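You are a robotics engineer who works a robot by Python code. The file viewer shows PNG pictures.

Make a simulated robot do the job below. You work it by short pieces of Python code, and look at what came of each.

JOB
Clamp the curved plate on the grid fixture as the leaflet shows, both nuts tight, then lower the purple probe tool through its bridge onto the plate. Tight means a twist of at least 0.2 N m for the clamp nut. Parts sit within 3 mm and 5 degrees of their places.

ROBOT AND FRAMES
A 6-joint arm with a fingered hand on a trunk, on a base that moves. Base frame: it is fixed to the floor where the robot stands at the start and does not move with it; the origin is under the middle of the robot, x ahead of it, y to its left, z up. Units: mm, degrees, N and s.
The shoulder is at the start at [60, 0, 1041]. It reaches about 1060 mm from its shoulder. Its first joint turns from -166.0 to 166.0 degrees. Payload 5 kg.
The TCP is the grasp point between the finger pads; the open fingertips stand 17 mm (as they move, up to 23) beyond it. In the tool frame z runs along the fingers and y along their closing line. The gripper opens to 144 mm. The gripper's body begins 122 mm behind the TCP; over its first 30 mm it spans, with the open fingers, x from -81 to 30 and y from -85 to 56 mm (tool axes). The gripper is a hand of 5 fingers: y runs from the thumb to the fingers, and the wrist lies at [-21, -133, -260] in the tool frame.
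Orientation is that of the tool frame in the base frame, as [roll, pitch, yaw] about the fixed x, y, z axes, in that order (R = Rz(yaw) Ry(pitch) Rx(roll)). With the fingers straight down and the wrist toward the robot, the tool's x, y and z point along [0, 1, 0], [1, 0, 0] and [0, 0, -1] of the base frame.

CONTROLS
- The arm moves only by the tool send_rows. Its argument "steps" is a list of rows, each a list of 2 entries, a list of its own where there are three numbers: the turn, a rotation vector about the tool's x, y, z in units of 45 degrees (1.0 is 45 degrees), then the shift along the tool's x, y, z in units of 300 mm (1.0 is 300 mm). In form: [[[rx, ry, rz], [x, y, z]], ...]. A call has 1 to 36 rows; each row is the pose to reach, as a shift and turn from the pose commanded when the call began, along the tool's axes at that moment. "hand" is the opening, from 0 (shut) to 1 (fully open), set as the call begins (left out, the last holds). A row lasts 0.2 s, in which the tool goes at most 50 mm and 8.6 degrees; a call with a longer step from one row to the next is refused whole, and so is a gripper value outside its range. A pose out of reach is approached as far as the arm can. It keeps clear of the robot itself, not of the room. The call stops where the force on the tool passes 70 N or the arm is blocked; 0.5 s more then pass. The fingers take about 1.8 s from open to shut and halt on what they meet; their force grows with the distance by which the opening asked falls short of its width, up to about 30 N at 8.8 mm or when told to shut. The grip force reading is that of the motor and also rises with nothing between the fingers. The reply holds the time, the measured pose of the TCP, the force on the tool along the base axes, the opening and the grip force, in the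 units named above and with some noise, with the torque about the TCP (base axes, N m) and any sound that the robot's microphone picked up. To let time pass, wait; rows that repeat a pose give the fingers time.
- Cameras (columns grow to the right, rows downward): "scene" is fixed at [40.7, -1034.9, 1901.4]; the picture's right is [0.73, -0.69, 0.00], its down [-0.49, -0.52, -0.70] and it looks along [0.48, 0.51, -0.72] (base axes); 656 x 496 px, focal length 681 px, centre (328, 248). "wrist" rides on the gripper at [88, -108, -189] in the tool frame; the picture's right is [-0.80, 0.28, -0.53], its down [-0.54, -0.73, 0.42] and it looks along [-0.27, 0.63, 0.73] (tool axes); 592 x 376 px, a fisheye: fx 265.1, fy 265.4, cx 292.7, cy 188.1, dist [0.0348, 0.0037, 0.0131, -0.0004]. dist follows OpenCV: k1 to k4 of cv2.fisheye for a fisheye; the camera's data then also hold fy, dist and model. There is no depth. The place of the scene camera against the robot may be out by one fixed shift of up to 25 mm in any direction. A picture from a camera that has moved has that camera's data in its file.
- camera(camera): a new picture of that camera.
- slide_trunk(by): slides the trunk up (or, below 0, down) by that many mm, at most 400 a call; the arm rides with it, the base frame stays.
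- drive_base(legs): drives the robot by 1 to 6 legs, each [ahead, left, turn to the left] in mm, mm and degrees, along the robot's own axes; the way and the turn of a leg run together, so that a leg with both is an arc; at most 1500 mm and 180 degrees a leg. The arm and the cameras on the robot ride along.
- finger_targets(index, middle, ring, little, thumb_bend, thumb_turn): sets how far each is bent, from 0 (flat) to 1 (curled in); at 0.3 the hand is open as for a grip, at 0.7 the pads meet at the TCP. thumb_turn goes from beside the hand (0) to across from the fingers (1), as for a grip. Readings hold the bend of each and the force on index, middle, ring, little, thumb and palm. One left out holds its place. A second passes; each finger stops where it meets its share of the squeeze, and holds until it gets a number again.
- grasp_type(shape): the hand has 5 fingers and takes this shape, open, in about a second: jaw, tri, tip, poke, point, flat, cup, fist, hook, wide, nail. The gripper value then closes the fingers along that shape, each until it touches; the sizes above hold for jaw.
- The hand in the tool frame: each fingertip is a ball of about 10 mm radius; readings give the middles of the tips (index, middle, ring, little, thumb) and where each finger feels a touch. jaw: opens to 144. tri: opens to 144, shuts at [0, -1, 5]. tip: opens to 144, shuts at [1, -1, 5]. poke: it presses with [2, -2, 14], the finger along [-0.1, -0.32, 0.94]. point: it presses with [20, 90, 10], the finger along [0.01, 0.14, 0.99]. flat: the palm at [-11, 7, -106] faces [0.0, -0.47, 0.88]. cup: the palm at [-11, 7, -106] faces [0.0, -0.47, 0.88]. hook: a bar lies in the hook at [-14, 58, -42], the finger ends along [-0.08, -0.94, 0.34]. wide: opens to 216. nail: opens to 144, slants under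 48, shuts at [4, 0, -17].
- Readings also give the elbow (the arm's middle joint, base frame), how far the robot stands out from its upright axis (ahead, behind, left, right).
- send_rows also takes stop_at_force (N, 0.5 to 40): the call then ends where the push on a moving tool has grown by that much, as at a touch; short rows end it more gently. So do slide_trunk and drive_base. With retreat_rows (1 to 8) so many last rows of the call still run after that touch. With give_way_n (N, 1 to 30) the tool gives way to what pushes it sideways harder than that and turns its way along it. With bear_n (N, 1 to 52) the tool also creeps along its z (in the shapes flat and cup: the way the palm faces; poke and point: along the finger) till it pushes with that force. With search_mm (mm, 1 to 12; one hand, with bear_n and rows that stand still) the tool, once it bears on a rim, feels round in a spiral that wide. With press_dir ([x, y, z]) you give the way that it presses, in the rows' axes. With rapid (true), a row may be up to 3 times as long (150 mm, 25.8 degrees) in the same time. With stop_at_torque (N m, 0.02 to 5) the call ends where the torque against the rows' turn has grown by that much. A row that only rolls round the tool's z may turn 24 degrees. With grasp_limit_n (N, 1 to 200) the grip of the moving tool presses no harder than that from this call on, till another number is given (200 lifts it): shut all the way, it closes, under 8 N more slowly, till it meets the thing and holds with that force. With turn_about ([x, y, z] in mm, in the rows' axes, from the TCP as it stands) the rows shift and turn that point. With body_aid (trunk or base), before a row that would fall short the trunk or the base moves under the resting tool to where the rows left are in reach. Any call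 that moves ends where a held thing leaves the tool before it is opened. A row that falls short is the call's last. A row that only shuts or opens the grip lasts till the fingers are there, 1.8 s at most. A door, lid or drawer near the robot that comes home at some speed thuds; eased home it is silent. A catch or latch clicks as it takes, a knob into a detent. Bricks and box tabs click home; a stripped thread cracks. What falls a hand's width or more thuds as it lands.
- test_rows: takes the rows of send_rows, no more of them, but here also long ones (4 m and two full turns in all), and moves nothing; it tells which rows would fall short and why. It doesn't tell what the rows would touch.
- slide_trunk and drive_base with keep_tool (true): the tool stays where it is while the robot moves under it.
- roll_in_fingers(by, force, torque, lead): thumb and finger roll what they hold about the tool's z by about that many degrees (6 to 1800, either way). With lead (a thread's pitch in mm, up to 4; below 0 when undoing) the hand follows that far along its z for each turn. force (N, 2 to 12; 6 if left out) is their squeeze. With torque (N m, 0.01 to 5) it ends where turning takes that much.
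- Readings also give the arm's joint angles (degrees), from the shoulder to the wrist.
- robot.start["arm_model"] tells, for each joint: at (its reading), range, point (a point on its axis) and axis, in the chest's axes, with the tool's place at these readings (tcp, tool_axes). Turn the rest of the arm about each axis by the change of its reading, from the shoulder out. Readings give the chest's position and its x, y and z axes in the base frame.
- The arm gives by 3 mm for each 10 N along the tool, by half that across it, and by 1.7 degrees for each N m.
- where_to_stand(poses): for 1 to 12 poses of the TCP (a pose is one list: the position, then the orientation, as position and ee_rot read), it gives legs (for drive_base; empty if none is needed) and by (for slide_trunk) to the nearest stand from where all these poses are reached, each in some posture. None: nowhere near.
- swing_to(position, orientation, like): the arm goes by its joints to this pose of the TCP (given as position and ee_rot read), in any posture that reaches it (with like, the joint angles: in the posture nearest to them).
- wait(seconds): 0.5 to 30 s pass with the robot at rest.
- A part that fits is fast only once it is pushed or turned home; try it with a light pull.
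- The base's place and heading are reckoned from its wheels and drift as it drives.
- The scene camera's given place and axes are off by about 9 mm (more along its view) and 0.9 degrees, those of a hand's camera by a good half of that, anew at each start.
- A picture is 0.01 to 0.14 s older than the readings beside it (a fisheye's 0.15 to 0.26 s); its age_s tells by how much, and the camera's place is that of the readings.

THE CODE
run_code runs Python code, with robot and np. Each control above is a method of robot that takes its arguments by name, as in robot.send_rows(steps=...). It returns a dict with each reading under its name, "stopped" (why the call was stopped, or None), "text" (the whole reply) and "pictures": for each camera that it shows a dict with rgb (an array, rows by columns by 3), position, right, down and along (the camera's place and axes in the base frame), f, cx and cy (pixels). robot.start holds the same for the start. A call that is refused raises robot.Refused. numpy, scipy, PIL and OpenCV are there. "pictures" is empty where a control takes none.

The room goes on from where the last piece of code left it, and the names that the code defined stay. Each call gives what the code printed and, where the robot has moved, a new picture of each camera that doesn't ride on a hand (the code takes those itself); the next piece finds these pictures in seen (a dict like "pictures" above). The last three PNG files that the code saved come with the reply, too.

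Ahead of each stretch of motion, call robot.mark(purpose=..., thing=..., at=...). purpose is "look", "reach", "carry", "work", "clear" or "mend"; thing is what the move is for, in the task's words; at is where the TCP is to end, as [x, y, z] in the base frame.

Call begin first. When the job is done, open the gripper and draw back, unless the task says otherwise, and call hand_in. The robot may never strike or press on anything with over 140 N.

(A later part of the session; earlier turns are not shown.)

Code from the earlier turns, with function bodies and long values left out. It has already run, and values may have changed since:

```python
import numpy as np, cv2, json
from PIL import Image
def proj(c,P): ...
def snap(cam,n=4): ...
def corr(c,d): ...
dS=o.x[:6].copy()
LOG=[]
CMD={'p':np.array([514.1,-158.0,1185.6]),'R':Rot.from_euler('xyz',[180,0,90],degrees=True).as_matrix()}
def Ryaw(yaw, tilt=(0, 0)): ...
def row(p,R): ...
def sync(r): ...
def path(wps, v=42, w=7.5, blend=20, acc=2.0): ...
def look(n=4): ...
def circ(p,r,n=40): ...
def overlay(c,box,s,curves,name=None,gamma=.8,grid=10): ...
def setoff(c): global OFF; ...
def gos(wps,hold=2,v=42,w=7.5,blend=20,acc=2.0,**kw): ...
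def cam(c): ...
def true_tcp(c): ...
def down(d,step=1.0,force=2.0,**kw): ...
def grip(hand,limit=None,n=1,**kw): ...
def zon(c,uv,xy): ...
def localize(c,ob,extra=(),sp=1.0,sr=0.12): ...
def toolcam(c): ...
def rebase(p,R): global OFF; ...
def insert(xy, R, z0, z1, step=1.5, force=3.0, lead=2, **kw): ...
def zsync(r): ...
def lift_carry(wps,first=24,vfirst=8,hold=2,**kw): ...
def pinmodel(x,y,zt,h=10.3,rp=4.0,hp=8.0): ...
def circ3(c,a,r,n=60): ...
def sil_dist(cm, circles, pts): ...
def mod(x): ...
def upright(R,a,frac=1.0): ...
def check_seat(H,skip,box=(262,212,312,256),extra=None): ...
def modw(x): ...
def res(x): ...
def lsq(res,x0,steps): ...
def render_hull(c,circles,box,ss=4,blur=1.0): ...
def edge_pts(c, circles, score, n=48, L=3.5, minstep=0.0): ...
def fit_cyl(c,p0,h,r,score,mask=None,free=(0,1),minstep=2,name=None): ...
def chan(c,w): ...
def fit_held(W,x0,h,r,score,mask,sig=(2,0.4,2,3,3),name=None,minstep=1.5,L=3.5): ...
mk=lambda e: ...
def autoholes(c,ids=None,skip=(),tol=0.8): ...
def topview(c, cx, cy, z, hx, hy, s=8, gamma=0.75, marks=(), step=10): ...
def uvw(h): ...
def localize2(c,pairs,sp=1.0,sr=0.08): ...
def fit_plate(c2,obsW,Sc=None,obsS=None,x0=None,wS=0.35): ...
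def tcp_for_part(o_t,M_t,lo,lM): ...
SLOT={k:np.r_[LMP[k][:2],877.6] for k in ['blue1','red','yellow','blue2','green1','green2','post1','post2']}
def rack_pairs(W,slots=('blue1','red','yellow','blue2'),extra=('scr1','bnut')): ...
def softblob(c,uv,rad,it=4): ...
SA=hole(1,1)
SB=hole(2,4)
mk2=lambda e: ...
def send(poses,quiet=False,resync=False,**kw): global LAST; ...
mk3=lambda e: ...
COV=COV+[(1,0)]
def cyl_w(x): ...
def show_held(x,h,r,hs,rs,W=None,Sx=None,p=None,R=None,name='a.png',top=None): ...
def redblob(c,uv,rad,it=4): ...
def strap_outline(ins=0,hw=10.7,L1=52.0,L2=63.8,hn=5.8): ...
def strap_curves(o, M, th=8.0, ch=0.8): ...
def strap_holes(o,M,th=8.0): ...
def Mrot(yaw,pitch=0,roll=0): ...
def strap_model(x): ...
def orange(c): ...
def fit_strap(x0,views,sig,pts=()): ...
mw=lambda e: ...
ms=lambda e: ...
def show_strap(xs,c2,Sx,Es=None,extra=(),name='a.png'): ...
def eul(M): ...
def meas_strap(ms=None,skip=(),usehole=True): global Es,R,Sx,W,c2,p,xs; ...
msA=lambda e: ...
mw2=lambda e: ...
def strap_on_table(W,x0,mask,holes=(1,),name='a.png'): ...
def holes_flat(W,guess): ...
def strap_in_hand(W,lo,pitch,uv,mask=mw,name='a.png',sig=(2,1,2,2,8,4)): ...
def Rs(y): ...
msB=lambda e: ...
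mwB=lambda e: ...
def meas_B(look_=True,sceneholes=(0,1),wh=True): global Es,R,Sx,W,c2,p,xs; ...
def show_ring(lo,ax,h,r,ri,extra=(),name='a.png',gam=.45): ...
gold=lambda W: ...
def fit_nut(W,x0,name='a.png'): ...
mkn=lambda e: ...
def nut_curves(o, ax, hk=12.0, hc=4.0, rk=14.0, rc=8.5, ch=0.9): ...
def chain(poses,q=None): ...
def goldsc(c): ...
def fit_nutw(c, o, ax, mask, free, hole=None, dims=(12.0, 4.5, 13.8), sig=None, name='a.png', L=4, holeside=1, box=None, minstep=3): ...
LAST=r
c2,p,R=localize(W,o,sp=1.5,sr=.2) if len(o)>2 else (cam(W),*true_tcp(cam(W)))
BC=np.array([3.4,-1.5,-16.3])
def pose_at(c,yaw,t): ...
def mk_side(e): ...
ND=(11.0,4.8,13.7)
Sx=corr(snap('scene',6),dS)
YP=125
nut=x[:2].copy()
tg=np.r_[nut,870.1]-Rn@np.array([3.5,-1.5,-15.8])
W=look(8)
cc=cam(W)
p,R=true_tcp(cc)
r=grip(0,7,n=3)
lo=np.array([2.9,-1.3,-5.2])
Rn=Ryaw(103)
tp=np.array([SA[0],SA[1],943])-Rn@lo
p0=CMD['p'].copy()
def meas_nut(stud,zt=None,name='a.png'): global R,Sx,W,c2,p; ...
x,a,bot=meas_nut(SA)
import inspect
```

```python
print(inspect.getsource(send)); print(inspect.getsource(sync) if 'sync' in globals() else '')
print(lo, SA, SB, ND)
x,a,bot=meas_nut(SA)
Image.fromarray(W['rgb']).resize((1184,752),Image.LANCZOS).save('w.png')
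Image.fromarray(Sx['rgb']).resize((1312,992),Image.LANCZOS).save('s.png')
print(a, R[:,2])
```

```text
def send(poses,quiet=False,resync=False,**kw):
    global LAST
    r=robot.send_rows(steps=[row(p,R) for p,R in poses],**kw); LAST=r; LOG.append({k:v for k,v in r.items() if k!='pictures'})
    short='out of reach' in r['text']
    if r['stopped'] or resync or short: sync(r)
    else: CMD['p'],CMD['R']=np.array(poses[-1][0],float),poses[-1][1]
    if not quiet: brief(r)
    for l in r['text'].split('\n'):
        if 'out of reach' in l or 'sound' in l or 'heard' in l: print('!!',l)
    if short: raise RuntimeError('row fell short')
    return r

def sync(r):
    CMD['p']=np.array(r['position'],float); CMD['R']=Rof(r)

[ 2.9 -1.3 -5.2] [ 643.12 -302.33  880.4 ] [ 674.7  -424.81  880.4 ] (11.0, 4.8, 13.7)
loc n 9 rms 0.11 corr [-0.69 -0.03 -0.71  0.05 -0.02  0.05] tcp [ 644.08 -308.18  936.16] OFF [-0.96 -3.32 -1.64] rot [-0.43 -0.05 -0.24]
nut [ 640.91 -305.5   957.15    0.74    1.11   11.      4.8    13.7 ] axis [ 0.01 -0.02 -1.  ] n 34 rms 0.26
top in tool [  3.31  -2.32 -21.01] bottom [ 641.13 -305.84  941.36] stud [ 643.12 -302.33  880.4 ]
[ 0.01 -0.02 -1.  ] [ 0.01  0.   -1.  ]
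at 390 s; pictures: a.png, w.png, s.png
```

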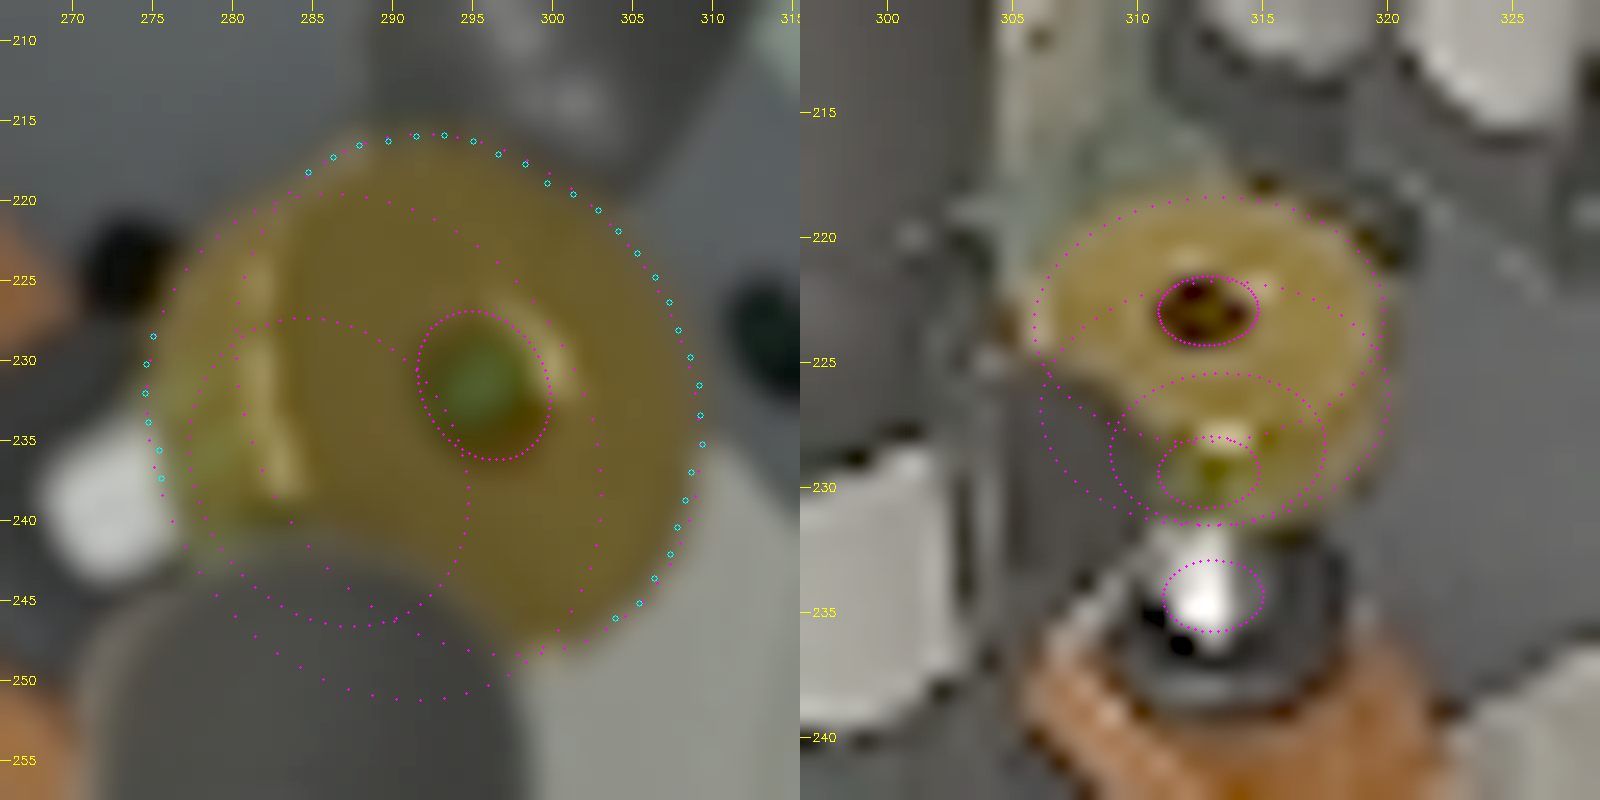

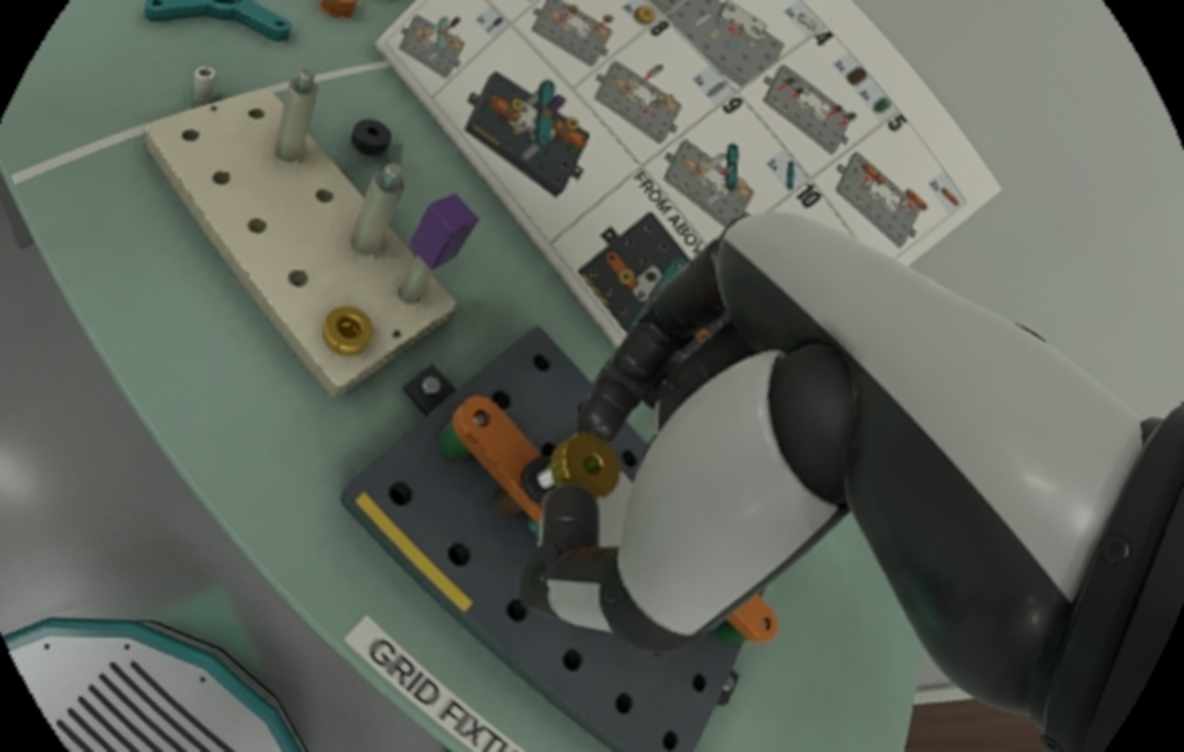

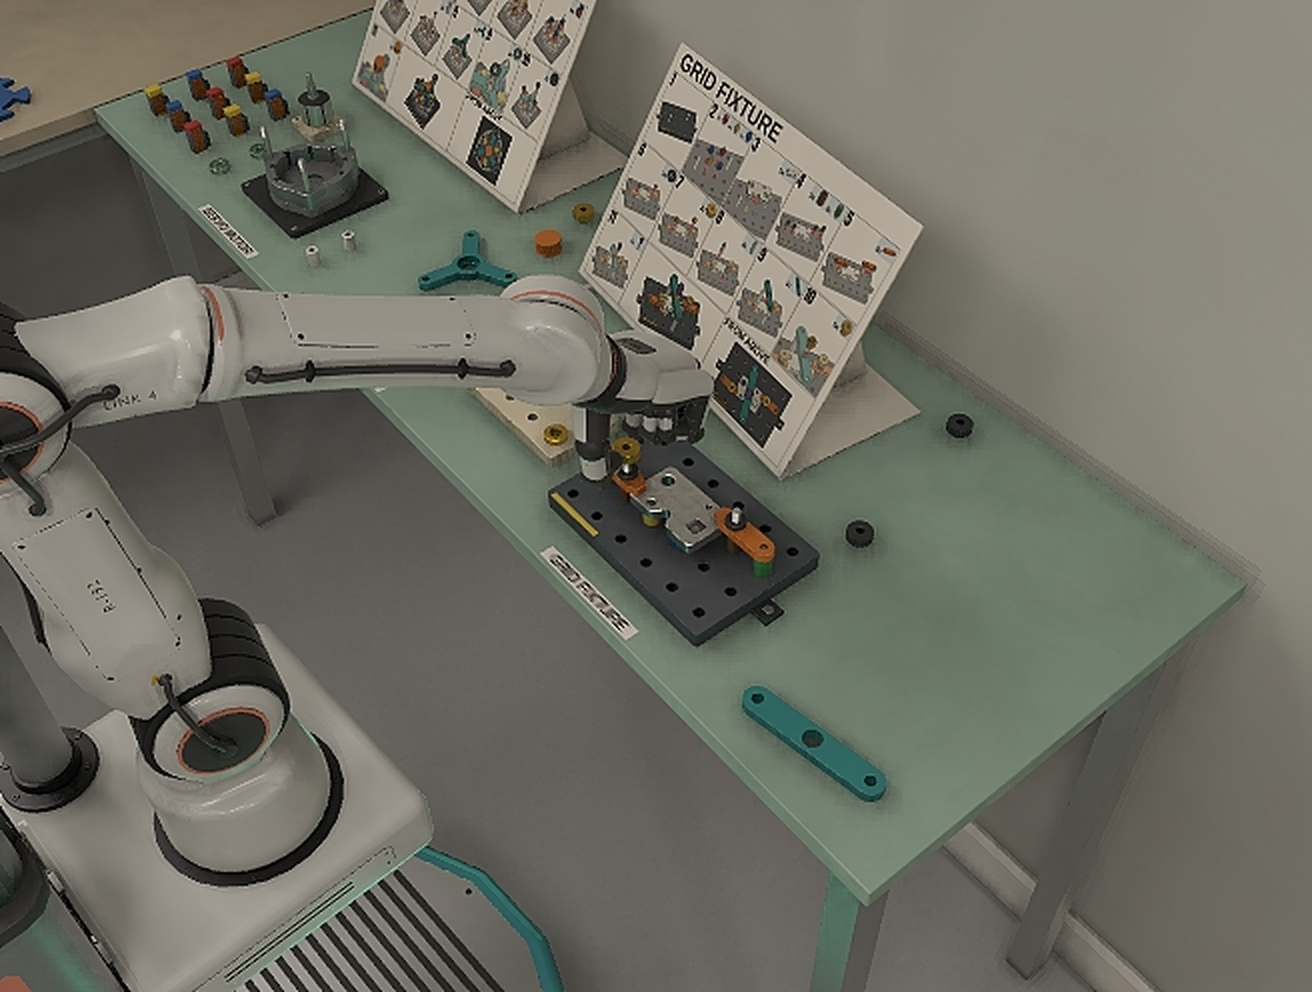

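```python
rebase(p,R); lo=np.array([3.1,-2.0,-5.2])
Rn=Ryaw(150); pt=np.array([SA[0],SA[1],940.4])-Rn@lo
print(pt, chain([(pt,Rn),(pt-[0,0,20],Rn),(pt-[0,0,20],Ryaw(105))]))
ps=path([(pt,Rn)]); 
t=robot.test_rows(steps=[row(*q) for q in ps]); print(t['text'])
robot.mark(purpose='carry',thing='first clamp nut',at=[float(v) for v in pt-[0,0,5]])
r=gos([(pt,Rn)],hold=2); print(r['text'])
W=look(8); o=autoholes(W,skip=COV); c2,p,R=localize(W,o,sp=1.5,sr=.2)
print('nut bottom',p+R@lo, SA)
Image.fromarray(W['rgb']).resize((1184,752),Image.LANCZOS).save('w.png')
```

```text
[ 646.8  -302.15  935.2 ] [(array([  18.,    0.,  113.,   19.,   76., -117.]), np.float64(0.0)), (array([  18.,    2.,  115.,   21.,   74., -119.]), np.float64(0.0)), (array([ 11., -13., 130.,  19.,  38., -56.]), np.float64(0.0))]
every row is in reach
fingertips at the last pose, as now bent (base frame): [[654.0, -282.0, 952.0], [657.0, -309.0, 1019.0], [675.0, -325.0, 1029.0], [689.0, -334.0, 1036.0], [633.0, -320.0, 954.0]]
{'stopped': None, 'time_s': 391.8, 'position': [647.2, -301.6, 935.1], 'ee_rot': [-179.9, -0.3, 149.8], 'contact_force': [-0.4, 0.3, -0.9], 'ft_torque': [0.0, -0.01, -0.02], 'gripper_width': 22.1, 'gripper_force': 6.4, 'finger forces': [5.5, 0.1, 0.1, 0.0, 5.3, 0.1], 'joint angles': [18.6, 0.6, 0.0, 112.7, 19.0, 76.5, -117.1]}
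time_s: 391.8
position: [647.2, -301.6, 935.1]
ee_rot: [-179.9, -0.3, 149.8]
contact_force: [-0.4, 0.3, -0.9]
mean force: [0.67, 0.58, -0.33]
ft_torque: [0.0, -0.01, -0.02]
gripper_width: 22.1
gripper_force: 6.4
shape: nail
bend: [0.73, 1.0, 1.0, 1.0, 0.48, 1.0]
finger forces: [5.5, 0.1, 0.1, 0.0, 5.3, 0.1]
fingertips: [[3.4, 19.9, -16.1], [-12.0, -2.9, -82.9], [-36.4, -7.1, -92.3], [-51.7, -8.4, -100.5], [3.1, -24.2, -18.2]]
touch: [[2.9, 12.0, -16.1], -, -, -, [1.4, -14.9, -18.1]]
joint angles: [18.6, 0.6, 0.0, 112.7, 19.0, 76.5, -117.1]
elbow: [227.7, -303.6, 1321.1]
joints allow a turn about the tool's z of: [50.0, -50.0]
trunk travel left (down, up): [-380.0, 210.0]
robot x, y, heading: [123.9, -286.0, -0.2]
stands out: [614.0, 319.0, 319.0, 319.0]
chest position: [127.9, -289.8, 969.9]
chest axes: [[1.0, 0.0006, -0.0007], [-0.0006, 1.0, -0.0002], [0.0007, 0.0002, 1.0]]
loc n 6 rms 0.09 corr [ 0.    1.4   1.03  0.27 -0.14 -0.01] tcp [ 648.82 -300.18  935.51] OFF [2.02 1.97 0.31] rot [-0.05  0.37 -0.08]
nut bottom [ 645.17 -300.38  940.72] [ 643.12 -302.33  880.4 ]
at 392 s; pictures: scene, w.png
```

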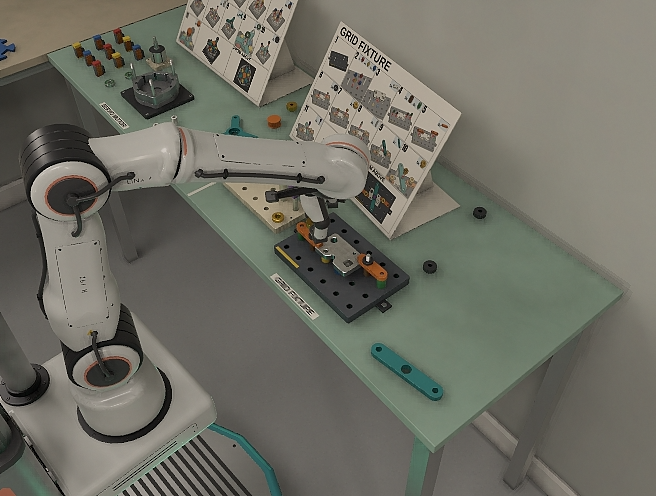

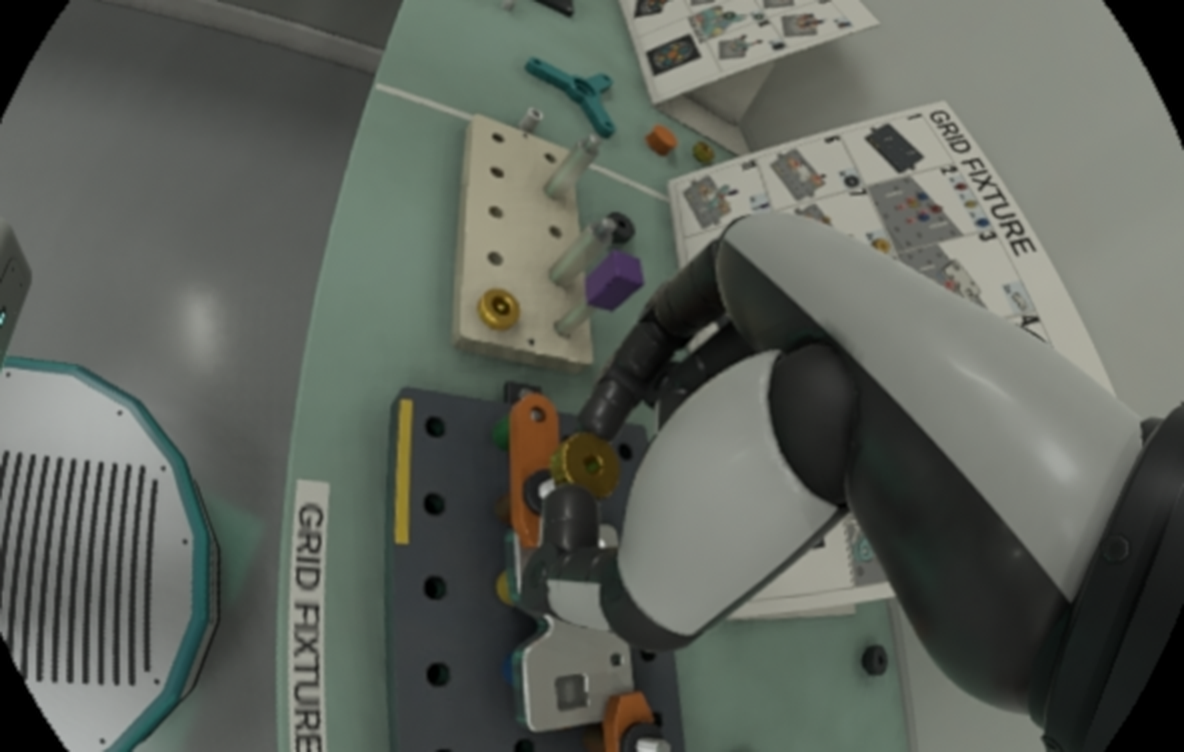

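```python
print(SLOT); print(o)
try:
    rp=rack_pairs(W); print(len(rp))
    c3,p3,R3=localize2(W,rp); print('nut bottom',p3+R3@lo)
except Exception as e: print('err',e)
u=proj(c2,SA+[0,0,50])[0].astype(int)
A=overlay(dict(c2,rgb=W['rgb']),(u[0]-25,u[1]-30,u[0]+40,u[1]+25),16,[circ(SA+[0,0,55],4),circ(SA+[0,0,40.1],4),circ(SA+[0,0,40.1],11)]+nut_curves(p+R@(lo+[0,0,-15.8]),R[:,2],*ND),None,.6,5)
Image.fromarray(A).save('a.png')
```

```text
{'blue1': array([659.4 , -13.64, 877.6 ]), 'red': array([656.63, -55.62, 877.6 ]), 'yellow': array([654.  , -96.89, 877.6 ]), 'blue2': array([ 650.65, -138.95,  877.6 ]), 'green1': array([707.38, -16.8 , 877.6 ]), 'green2': array([ 701.49, -100.77,  877.6 ]), 'post1': array([704.16, -58.69, 877.6 ]), 'post2': array([ 698.45, -142.49,  877.6 ])}
{(0, 0): array([216.99, 213.11]), (0, 1): array([216.53, 251.75]), (0, 2): array([216.87, 293.47]), (0, 3): array([218.4 , 336.82]), (3, 0): array([312.06, 225.44]), (3, 4): array([327.77, 360.51])}
5
loc2 rms 0.65 [-0.5  -0.75  0.82  0.06 -0.02 -0.08] tcp [ 648.51 -299.15  936.32] OFF [1.71 3.   1.12]
nut bottom [ 644.85 -299.33  941.53]
at 392 s; pictures: a.png
```

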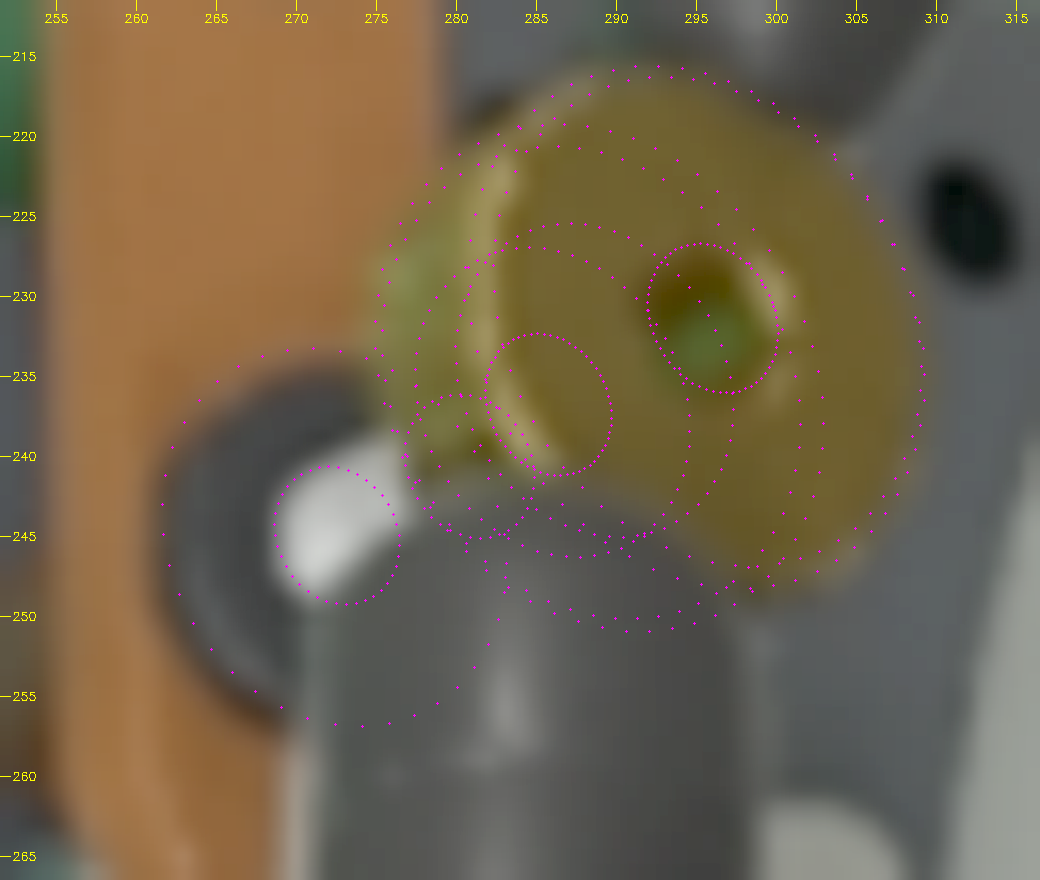

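```python
rebase(p,R); b=p+R@lo
d=np.array([SA[0]-b[0],SA[1]-b[1]-0.2,0])*0.75+[0,0,937.8-b[2]]
r=gos([(p+d,Ryaw(150))],hold=2,v=10)
W=look(8); o=autoholes(W,skip=COV); c2,p,R=localize(W,o,sp=1.5,sr=.2)
print('nut bottom',p+R@lo, SA)
u=proj(c2,SA+[0,0,50])[0].astype(int)
A=overlay(dict(c2,rgb=W['rgb']),(u[0]-25,u[1]-30,u[0]+40,u[1]+25),16,[circ(SA+[0,0,55],4),circ(SA+[0,0,40.1],4),circ(SA+[0,0,40.1],11)]+nut_curves(p+R@(lo+[0,0,-15.8]),R[:,2],*ND),None,.6,5)
Image.fromarray(A).save('a.png')
```

```text
{'stopped': None, 'time_s': 393.1, 'position': [646.2, -303.4, 934.6], 'ee_rot': [-179.8, 0.1, 149.7], 'contact_force': [-0.4, 0.5, -0.3], 'ft_torque': [0.0, -0.02, -0.01], 'gripper_width': 22.1, 'gripper_force': 6.9, 'finger forces': [5.5, 0.0, 0.1, 0.0, 5.2, 0.1], 'joint angles': [18.7, 0.3, 0.0, 113.4, 19.3, 75.7, -117.3]}
loc n 5 rms 0.07 corr [ 0.32 -1.53  0.87  0.02 -0.07 -0.  ] tcp [ 647.26 -301.36  932.83] OFF [-0.03  0.43  0.25] rot [ 0.22 -0.11  0.19]
nut bottom [ 643.57 -301.51  938.03] [ 643.12 -302.33  880.4 ]
at 393 s; pictures: scene, a.png
```

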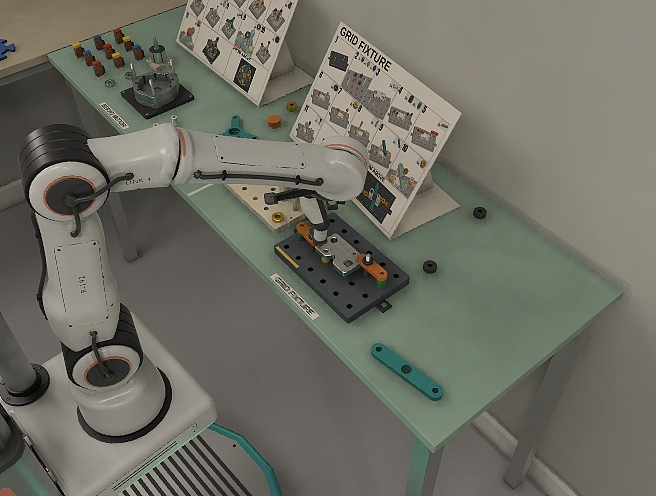

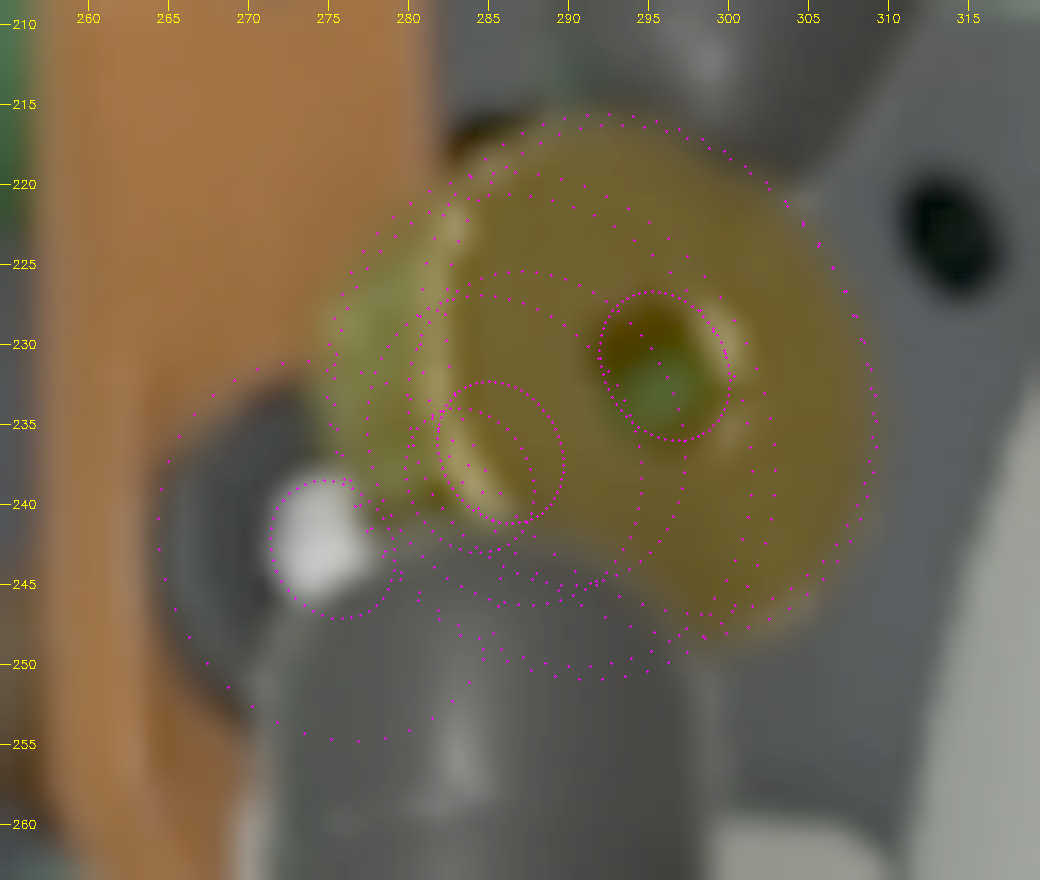

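```python
rebase(p,R); lo=np.array([3.2,-2.2,-5.2]); b=p+R@lo
xy=p[:2]+(SA[:2]-b[:2])*0.9
robot.mark(purpose='carry',thing='first clamp nut',at=[float(xy[0]),float(xy[1]),928.0])
r=insert(xy,R,p[2]-1,p[2]-9,step=1.0,force=2.5,lead=1); print(r['text'])
W=look(8); o=autoholes(W,skip=COV); c2,p,R=localize(W,o,sp=1.5,sr=.2)
print('nut bottom',p+R@lo, SA)
def shownut(S_,name='a.png'):
    u=proj(c2,S_+[0,0,50])[0].astype(int)
    A=overlay(dict(c2,rgb=W['rgb']),(u[0]-25,u[1]-30,u[0]+40,u[1]+25),16,[circ(S_+[0,0,55],4),circ(S_+[0,0,40.1],4),circ(S_+[0,0,40.1],11)]+nut_curves(p+R@(lo+[0,0,-15.8]),R[:,2],*ND),None,.6,5)
    Image.fromarray(A).save(name)
shownut(SA)
```

```text
{'stopped': None, 'time_s': 395.2, 'position': [645.1, -304.3, 923.1], 'ee_rot': [-179.8, 0.1, 149.7], 'contact_force': [0.5, -0.1, 0.2], 'ft_torque': [0.05, 0.02, 0.01], 'gripper_width': 21.4, 'gripper_force': 7.1, 'finger forces': [4.7, 0.1, 0.1, 0.0, 5.8, 0.1], 'joint angles': [18.7, 0.8, 0.0, 114.3, 20.2, 74.4, -117.8]}
tips [3.4, 19.9, -16.1] [3.9, -23.7, -18.9] [[2.7, 12.2, -16.8], None, None, None, [1.8, -15.6, -18.6]]
time_s: 395.2
position: [645.1, -304.3, 923.1]
ee_rot: [-179.8, 0.1, 149.7]
contact_force: [0.5, -0.1, 0.2]
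ft_torque: [0.05, 0.02, 0.01]
gripper_width: 21.4
gripper_force: 7.1
shape: nail
bend: [0.72, 1.0, 1.0, 1.0, 0.48, 1.0]
finger forces: [4.7, 0.1, 0.1, 0.0, 5.8, 0.1]
fingertips: [[3.4, 19.9, -16.1], [-11.8, -2.8, -84.5], [-36.1, -5.5, -92.8], [-51.7, -8.4, -100.5], [3.9, -23.7, -18.9]]
touch: [[2.7, 12.2, -16.8], -, -, -, [1.8, -15.6, -18.6]]
joint angles: [18.7, 0.8, 0.0, 114.3, 20.2, 74.4, -117.8]
elbow: [226.6, -305.2, 1324.7]
joints allow a turn about the tool's z of: [50.0, -50.0]
trunk travel left (down, up): [-380.0, 210.0]
robot x, y, heading: [123.9, -286.0, -0.2]
stands out: [612.0, 319.0, 319.0, 319.0]
chest position: [128.0, -289.8, 969.8]
chest axes: [[1.0, 0.0006, -0.0007], [-0.0006, 1.0, -0.0001], [0.0007, 0.0001, 1.0]]
loc n 5 rms 0.04 corr [-0.06 -1.66 -0.38  0.06 -0.03  0.06] tcp [ 646.29 -301.41  924.1 ] OFF [-0.73  0.58  0.27] rot [-0.02  0.03 -0.02]
nut bottom [ 642.42 -301.68  929.3 ] [ 643.12 -302.33  880.4 ]
at 395 s; pictures: scene, a.png
```

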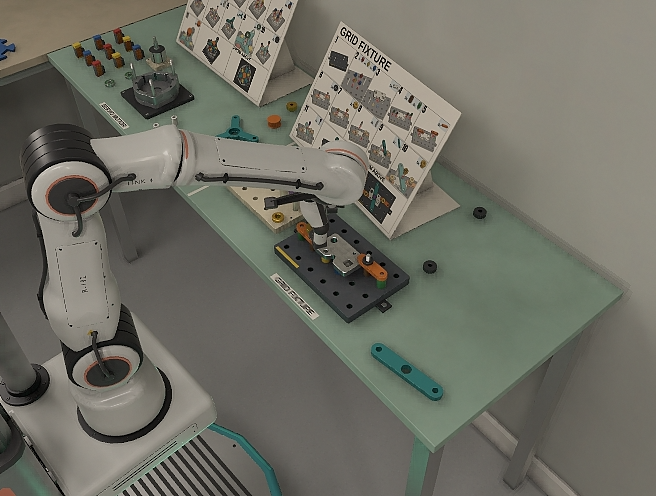

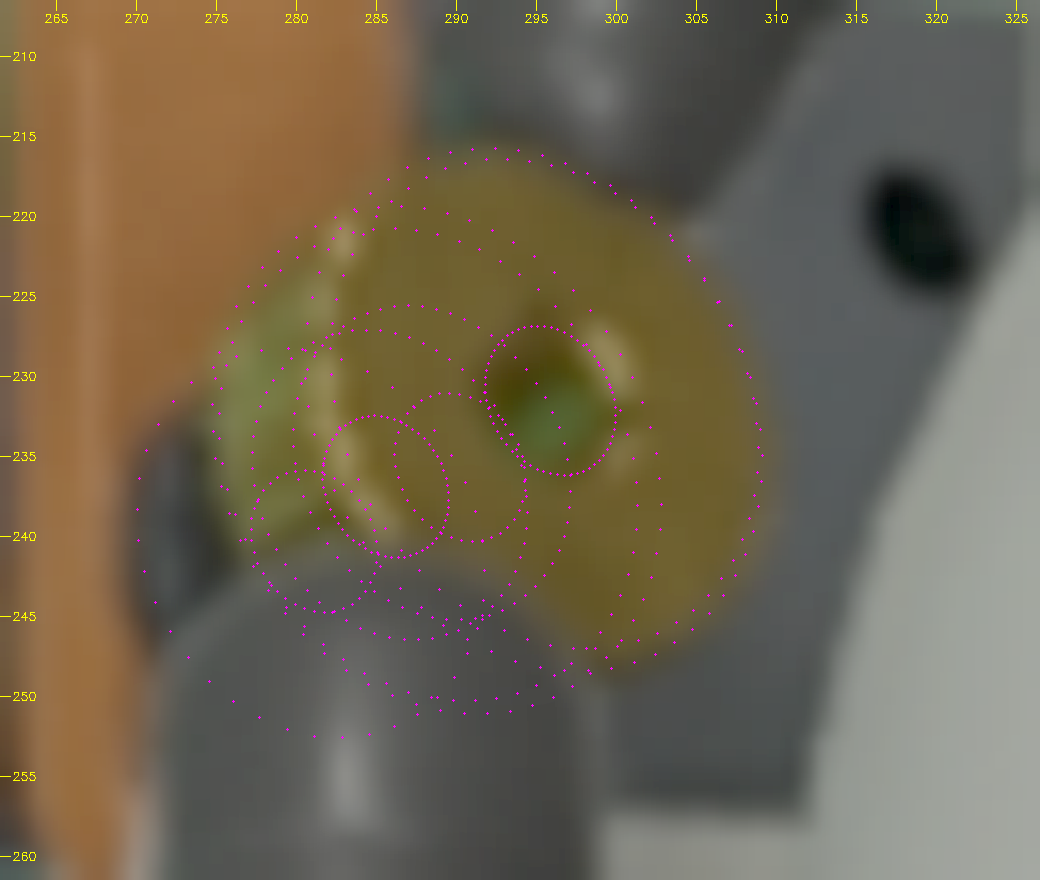

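```python
p0=CMD['p'].copy()
r=insert(p0[:2]+[0.3,-0.3],CMD['R'],p0[2]-1,p0[2]-11,step=1.0,force=2.5,lead=1); print(r['text'])
W=look(8); o=autoholes(W,skip=COV); c2,p,R=localize(W,o,sp=1.5,sr=.2)
print('nut bottom',p+R@lo, SA); shownut(SA)
```

```text
{'stopped': "stopped in row 4: the force on the tool changed by as much as was asked; the commanded pose now lies on the row's line, as far along as the tool got", 'time_s': 396.5, 'position': [645.5, -304.6, 921.2], 'ee_rot': [-179.9, 0.1, 149.7], 'contact_force': [0.8, -0.7, 0.9], 'ft_torque': [0.05, 0.0, 0.02], 'gripper_width': 21.7, 'gripper_force': 7.4, 'finger forces': [5.4, 0.0, 0.0, 0.0, 5.6, 0.0], 'joint angles': [18.8, 0.9, 0.0, 114.6, 20.5, 74.2, -118.1]}
tips [3.4, 19.9, -16.1] [3.9, -23.7, -18.9] [[1.8, 12.6, -15.9], None, None, None, [2.6, -15.1, -17.6]]
time_s: 396.5
position: [645.5, -304.6, 921.2]
ee_rot: [-179.9, 0.1, 149.7]
contact_force: [0.8, -0.7, 0.9]
ft_torque: [0.05, 0.0, 0.02]
gripper_width: 21.7
gripper_force: 7.4
shape: nail
bend: [0.73, 1.0, 1.0, 1.0, 0.48, 1.0]
finger forces: [5.4, 0.0, 0.0, 0.0, 5.6, 0.0]
fingertips: [[3.4, 19.9, -16.1], [-11.8, -2.8, -84.5], [-36.1, -5.5, -92.8], [-51.7, -8.4, -100.5], [3.9, -23.7, -18.9]]
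touch: [[1.8, 12.6, -15.9], -, -, -, [2.6, -15.1, -17.6]]
joint angles: [18.8, 0.9, 0.0, 114.6, 20.5, 74.2, -118.1]
elbow: [226.6, -305.2, 1324.7]
joints allow a turn about the tool's z of: [50.0, -50.0]
trunk travel left (down, up): [-380.0, 210.0]
robot x, y, heading: [123.9, -286.0, -0.2]
stands out: [611.0, 319.0, 319.0, 319.0]
chest position: [127.9, -289.8, 969.9]
chest axes: [[1.0, 0.0006, -0.0007], [-0.0006, 1.0, -0.0001], [0.0007, 0.0001, 1.0]]
stopped in row 4: the force on the tool changed by as much as was asked; the commanded pose now lies on the row's line, as far along as the tool got
loc n 5 rms 0.05 corr [ 0.97 -1.33 -0.24  0.03 -0.1  -0.03] tcp [ 647.32 -301.62  921.45] OFF [0.01 0.67 0.52] rot [-0.09  0.09  0.02]
nut bottom [ 643.46 -301.9   926.66] [ 643.12 -302.33  880.4 ]
at 396 s; pictures: scene, a.png
```

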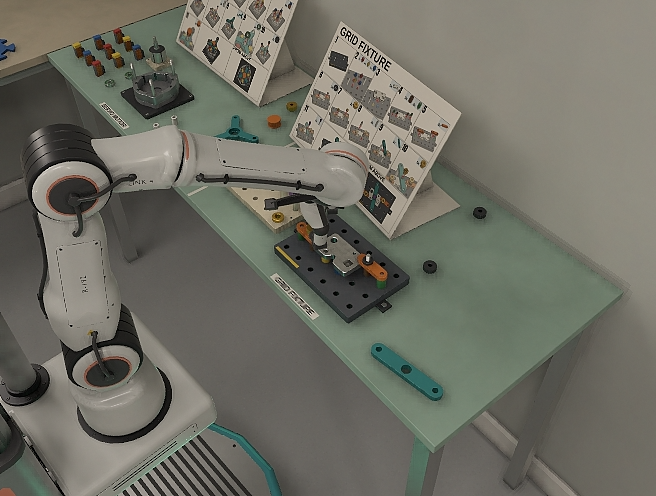

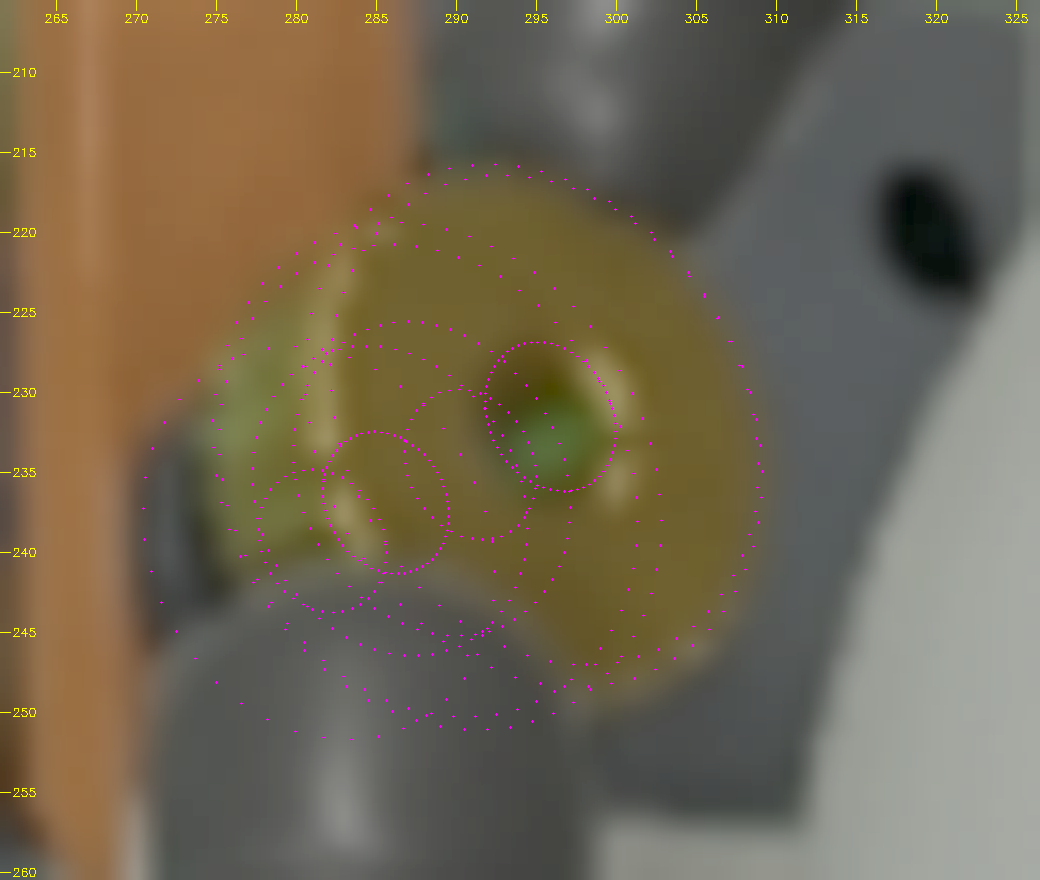

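```python
robot.mark(purpose='work',thing='first clamp nut',at=[float(p[0]),float(p[1]),916.0])
Wn0=(W,c2,p.copy(),R.copy())
r=robot.roll_in_fingers(by=360,force=6,torque=0.27,lead=1.5); LAST=r; LOG.append({k:v for k,v in r.items() if k!='pictures'}); sync(r); print(r['text'])
W=look(8); o=autoholes(W,skip=COV); c2,p,R=localize(W,o,sp=1.5,sr=.2)
print('nut bottom if in place',p+R@lo, SA); shownut(SA)
```

```text
time_s: 418.9
position: [645.6, -303.0, 920.5]
ee_rot: [-179.8, 0.1, 149.7]
contact_force: [0.6, 0.0, -0.5]
ft_torque: [0.0, 0.01, -0.04]
gripper_width: 28.8
gripper_force: 0.1
shape: nail
bend: [0.72, 0.96, 0.97, 0.99, 0.48, 1.0]
finger forces: [0.1, 0.0, 0.0, 0.0, 0.1, 0.0]
fingertips: [[9.2, 23.7, -15.6], [-12.7, -5.4, -72.8], [-35.2, -9.1, -82.7], [-51.2, -8.6, -92.9], [-2.4, -27.1, -17.4]]
joint angles: [18.7, 0.9, 0.0, 114.7, 20.5, 74.0, -118.0]
elbow: [226.6, -305.2, 1324.7]
trunk travel left (down, up): [-380.0, 210.0]
robot x, y, heading: [123.9, -285.9, -0.2]
stands out: [611.0, 319.0, 319.0, 319.0]
chest position: [127.9, -289.7, 969.9]
chest axes: [[1.0, 0.0007, -0.0007], [-0.0007, 1.0, -0.0002], [0.0007, 0.0002, 1.0]]
fingers rolled: 358.0
strokes: 11
loc n 4 rms 0.07 corr [-0.38 -0.31  0.28  0.05 -0.02  0.01] tcp [ 646.51 -300.8   920.25] OFF [ 0.91  2.2  -0.25] rot [-0.06 -0.03 -0.17]
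nut bottom if in place [ 642.64 -301.08  925.44] [ 643.12 -302.33  880.4 ]
at 419 s; pictures: scene, a.png
```

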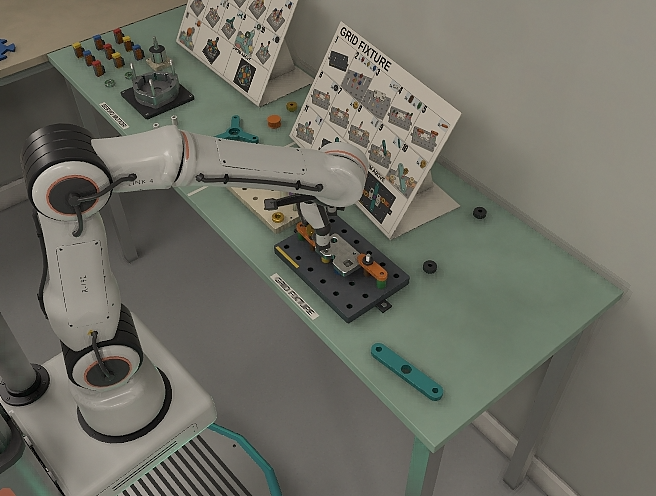

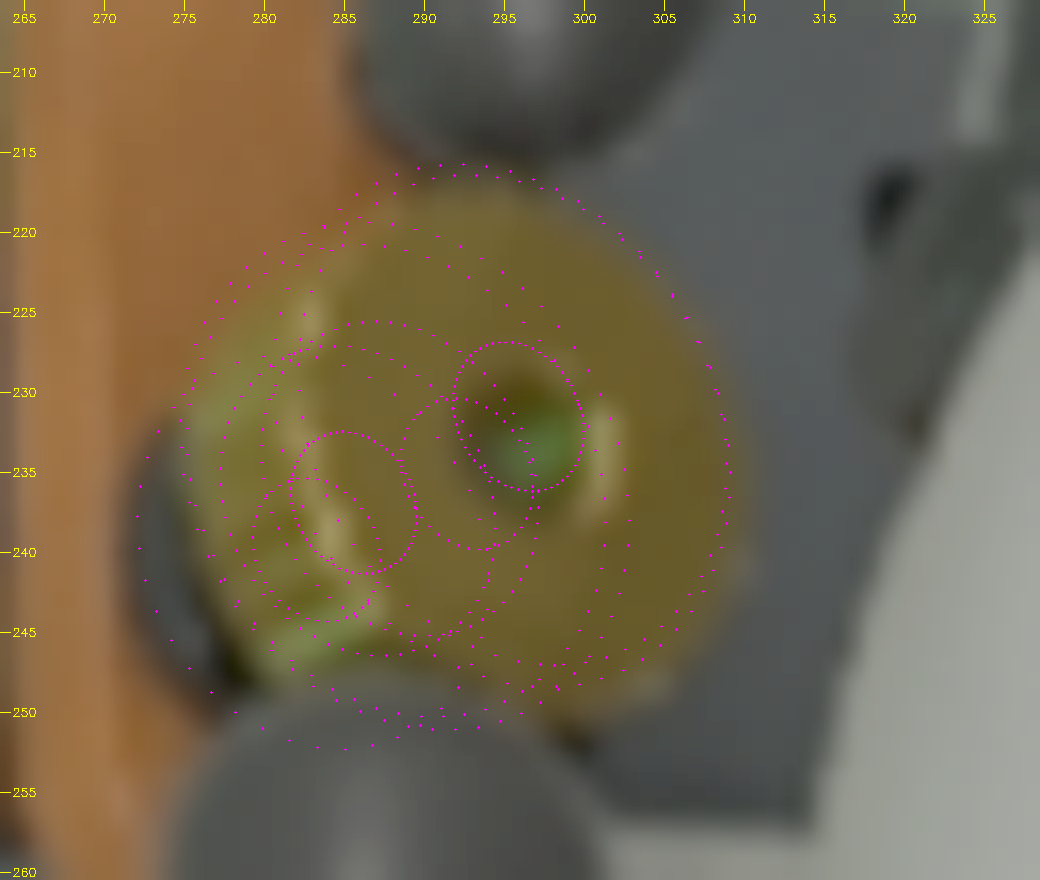

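```python
def nut_h(c,S_,z0,mask,free=(2,),name=None):
    x,a,im=fit_nutw(c,np.array([S_[0],S_[1],z0]),np.array([0,0,-1.]),mask,free,dims=ND,holeside=0,L=3.5,sig=[1,1,5,2,2,1,1,1],name=None)
    return x,im
m0=lambda e:e[1]<247 and not(272<e[0]<299 and e[1]>238.5) and not (e[0]<284 and e[1]<227)
m1=lambda e:e[1]<249 and not(276<e[0]<301 and e[1]>244) and not (e[0]<288 and e[1]<227)
xa,ia=nut_h(Wn0[1],SA,942.4,m0); xb,ib=nut_h(c2,SA,941,m1)
xa,ia=nut_h(Wn0[1],SA,942.4,m0,(0,1,2)); xb,ib=nut_h(c2,SA,941,m1,(0,1,2))
Image.fromarray(np.hstack([ia,ib])).save('a.png')
```

```text
nut [ 643.12 -302.33  942.82    0.      0.     11.      4.8    13.7 ] axis [ 0.  0. -1.] n 30 rms 0.25
nut [ 643.12 -302.33  941.38    0.      0.     11.      4.8    13.7 ] axis [ 0.  0. -1.] n 33 rms 0.24
nut [ 642.81 -302.68  943.26    0.      0.     11.      4.8    13.7 ] axis [ 0.  0. -1.] n 30 rms 0.21
nut [ 642.17 -302.68  942.58    0.      0.     11.      4.8    13.7 ] axis [ 0.  0. -1.] n 32 rms 0.19
at 419 s; pictures: a.png
```

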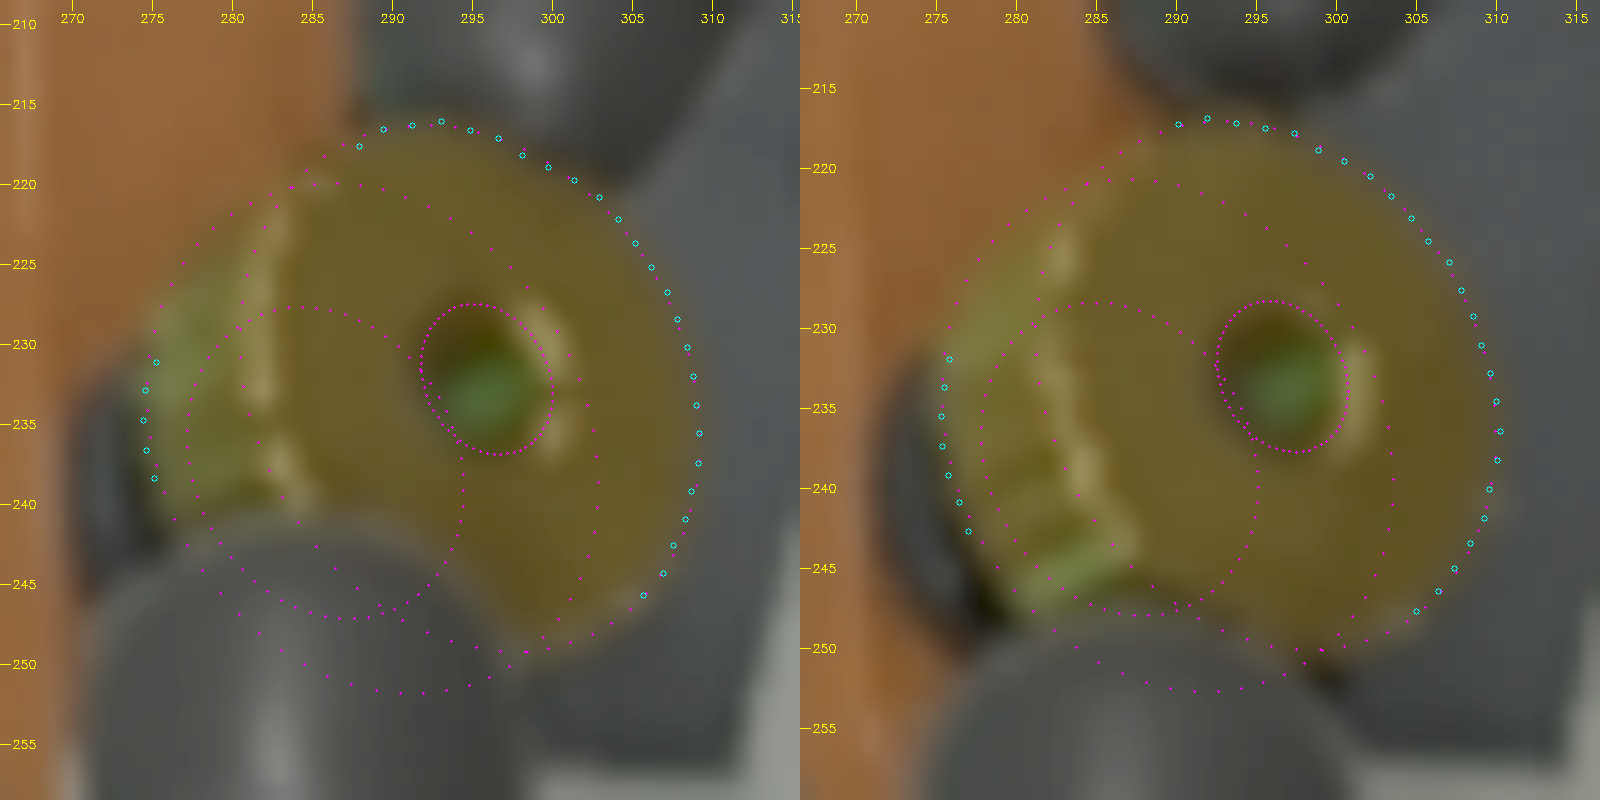

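```python
def roll(**kw):
    global LAST
    r=robot.roll_in_fingers(**kw); LAST=r; LOG.append({k:v for k,v in r.items() if k!='pictures'}); sync(r); print(r['text']); return r
r=roll(by=1800,force=6,torque=0.27,lead=1.35)
W=look(8); o=autoholes(W,skip=COV); c2,p,R=localize(W,o,sp=1.5,sr=.2)
print('nut bottom if in place',p+R@lo, SA)
xb,ib=nut_h(c2,SA,p[2]+21,m1); Image.fromarray(ib).save('a.png')
```

```text
time_s: 507.0
position: [644.1, -300.4, 917.8]
ee_rot: [-179.4, 0.7, 120.0]
contact_force: [0.1, 0.6, 0.2]
mean force: [-0.76, 1.62, -0.45]
ft_torque: [0.0, -0.02, -0.03]
gripper_width: 50.2
gripper_force: 0.1
shape: nail
bend: [0.64, 0.93, 0.95, 0.96, 0.47, 1.0]
finger forces: [0.1, 0.1, 0.0, 0.1, 0.0, 0.0]
fingertips: [[2.0, 35.7, -14.1], [-11.7, -4.7, -67.3], [-35.7, -10.0, -79.3], [-51.4, -11.1, -87.3], [2.1, -36.9, -17.2]]
joint angles: [14.5, -9.8, 0.0, 125.9, 24.6, 49.0, -81.1]
elbow: [166.8, -282.1, 1325.4]
trunk travel left (down, up): [-380.0, 210.0]
robot x, y, heading: [123.9, -285.9, -0.2]
stands out: [599.0, 319.0, 319.0, 319.0]
chest position: [127.7, -289.7, 969.9]
chest axes: [[1.0, 0.0007, -0.0005], [-0.0007, 1.0, -0.0003], [0.0005, 0.0003, 1.0]]
fingers rolled: 1080.0
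strokes: 30
loc n 4 rms 0.04 corr [-0.78 -1.19 -0.1   0.07 -0.08  0.07] tcp [ 645.35 -298.89  917.69] OFF [ 1.25  1.51 -0.11] rot [-0.07 -0.1  -0.04]
nut bottom if in place [ 641.85 -297.13  922.86] [ 643.12 -302.33  880.4 ]
nut [ 643.12 -302.33  937.13    0.      0.     11.      4.8    13.7 ] axis [ 0.  0. -1.] n 33 rms 0.27
at 507 s; pictures: scene, a.png
```

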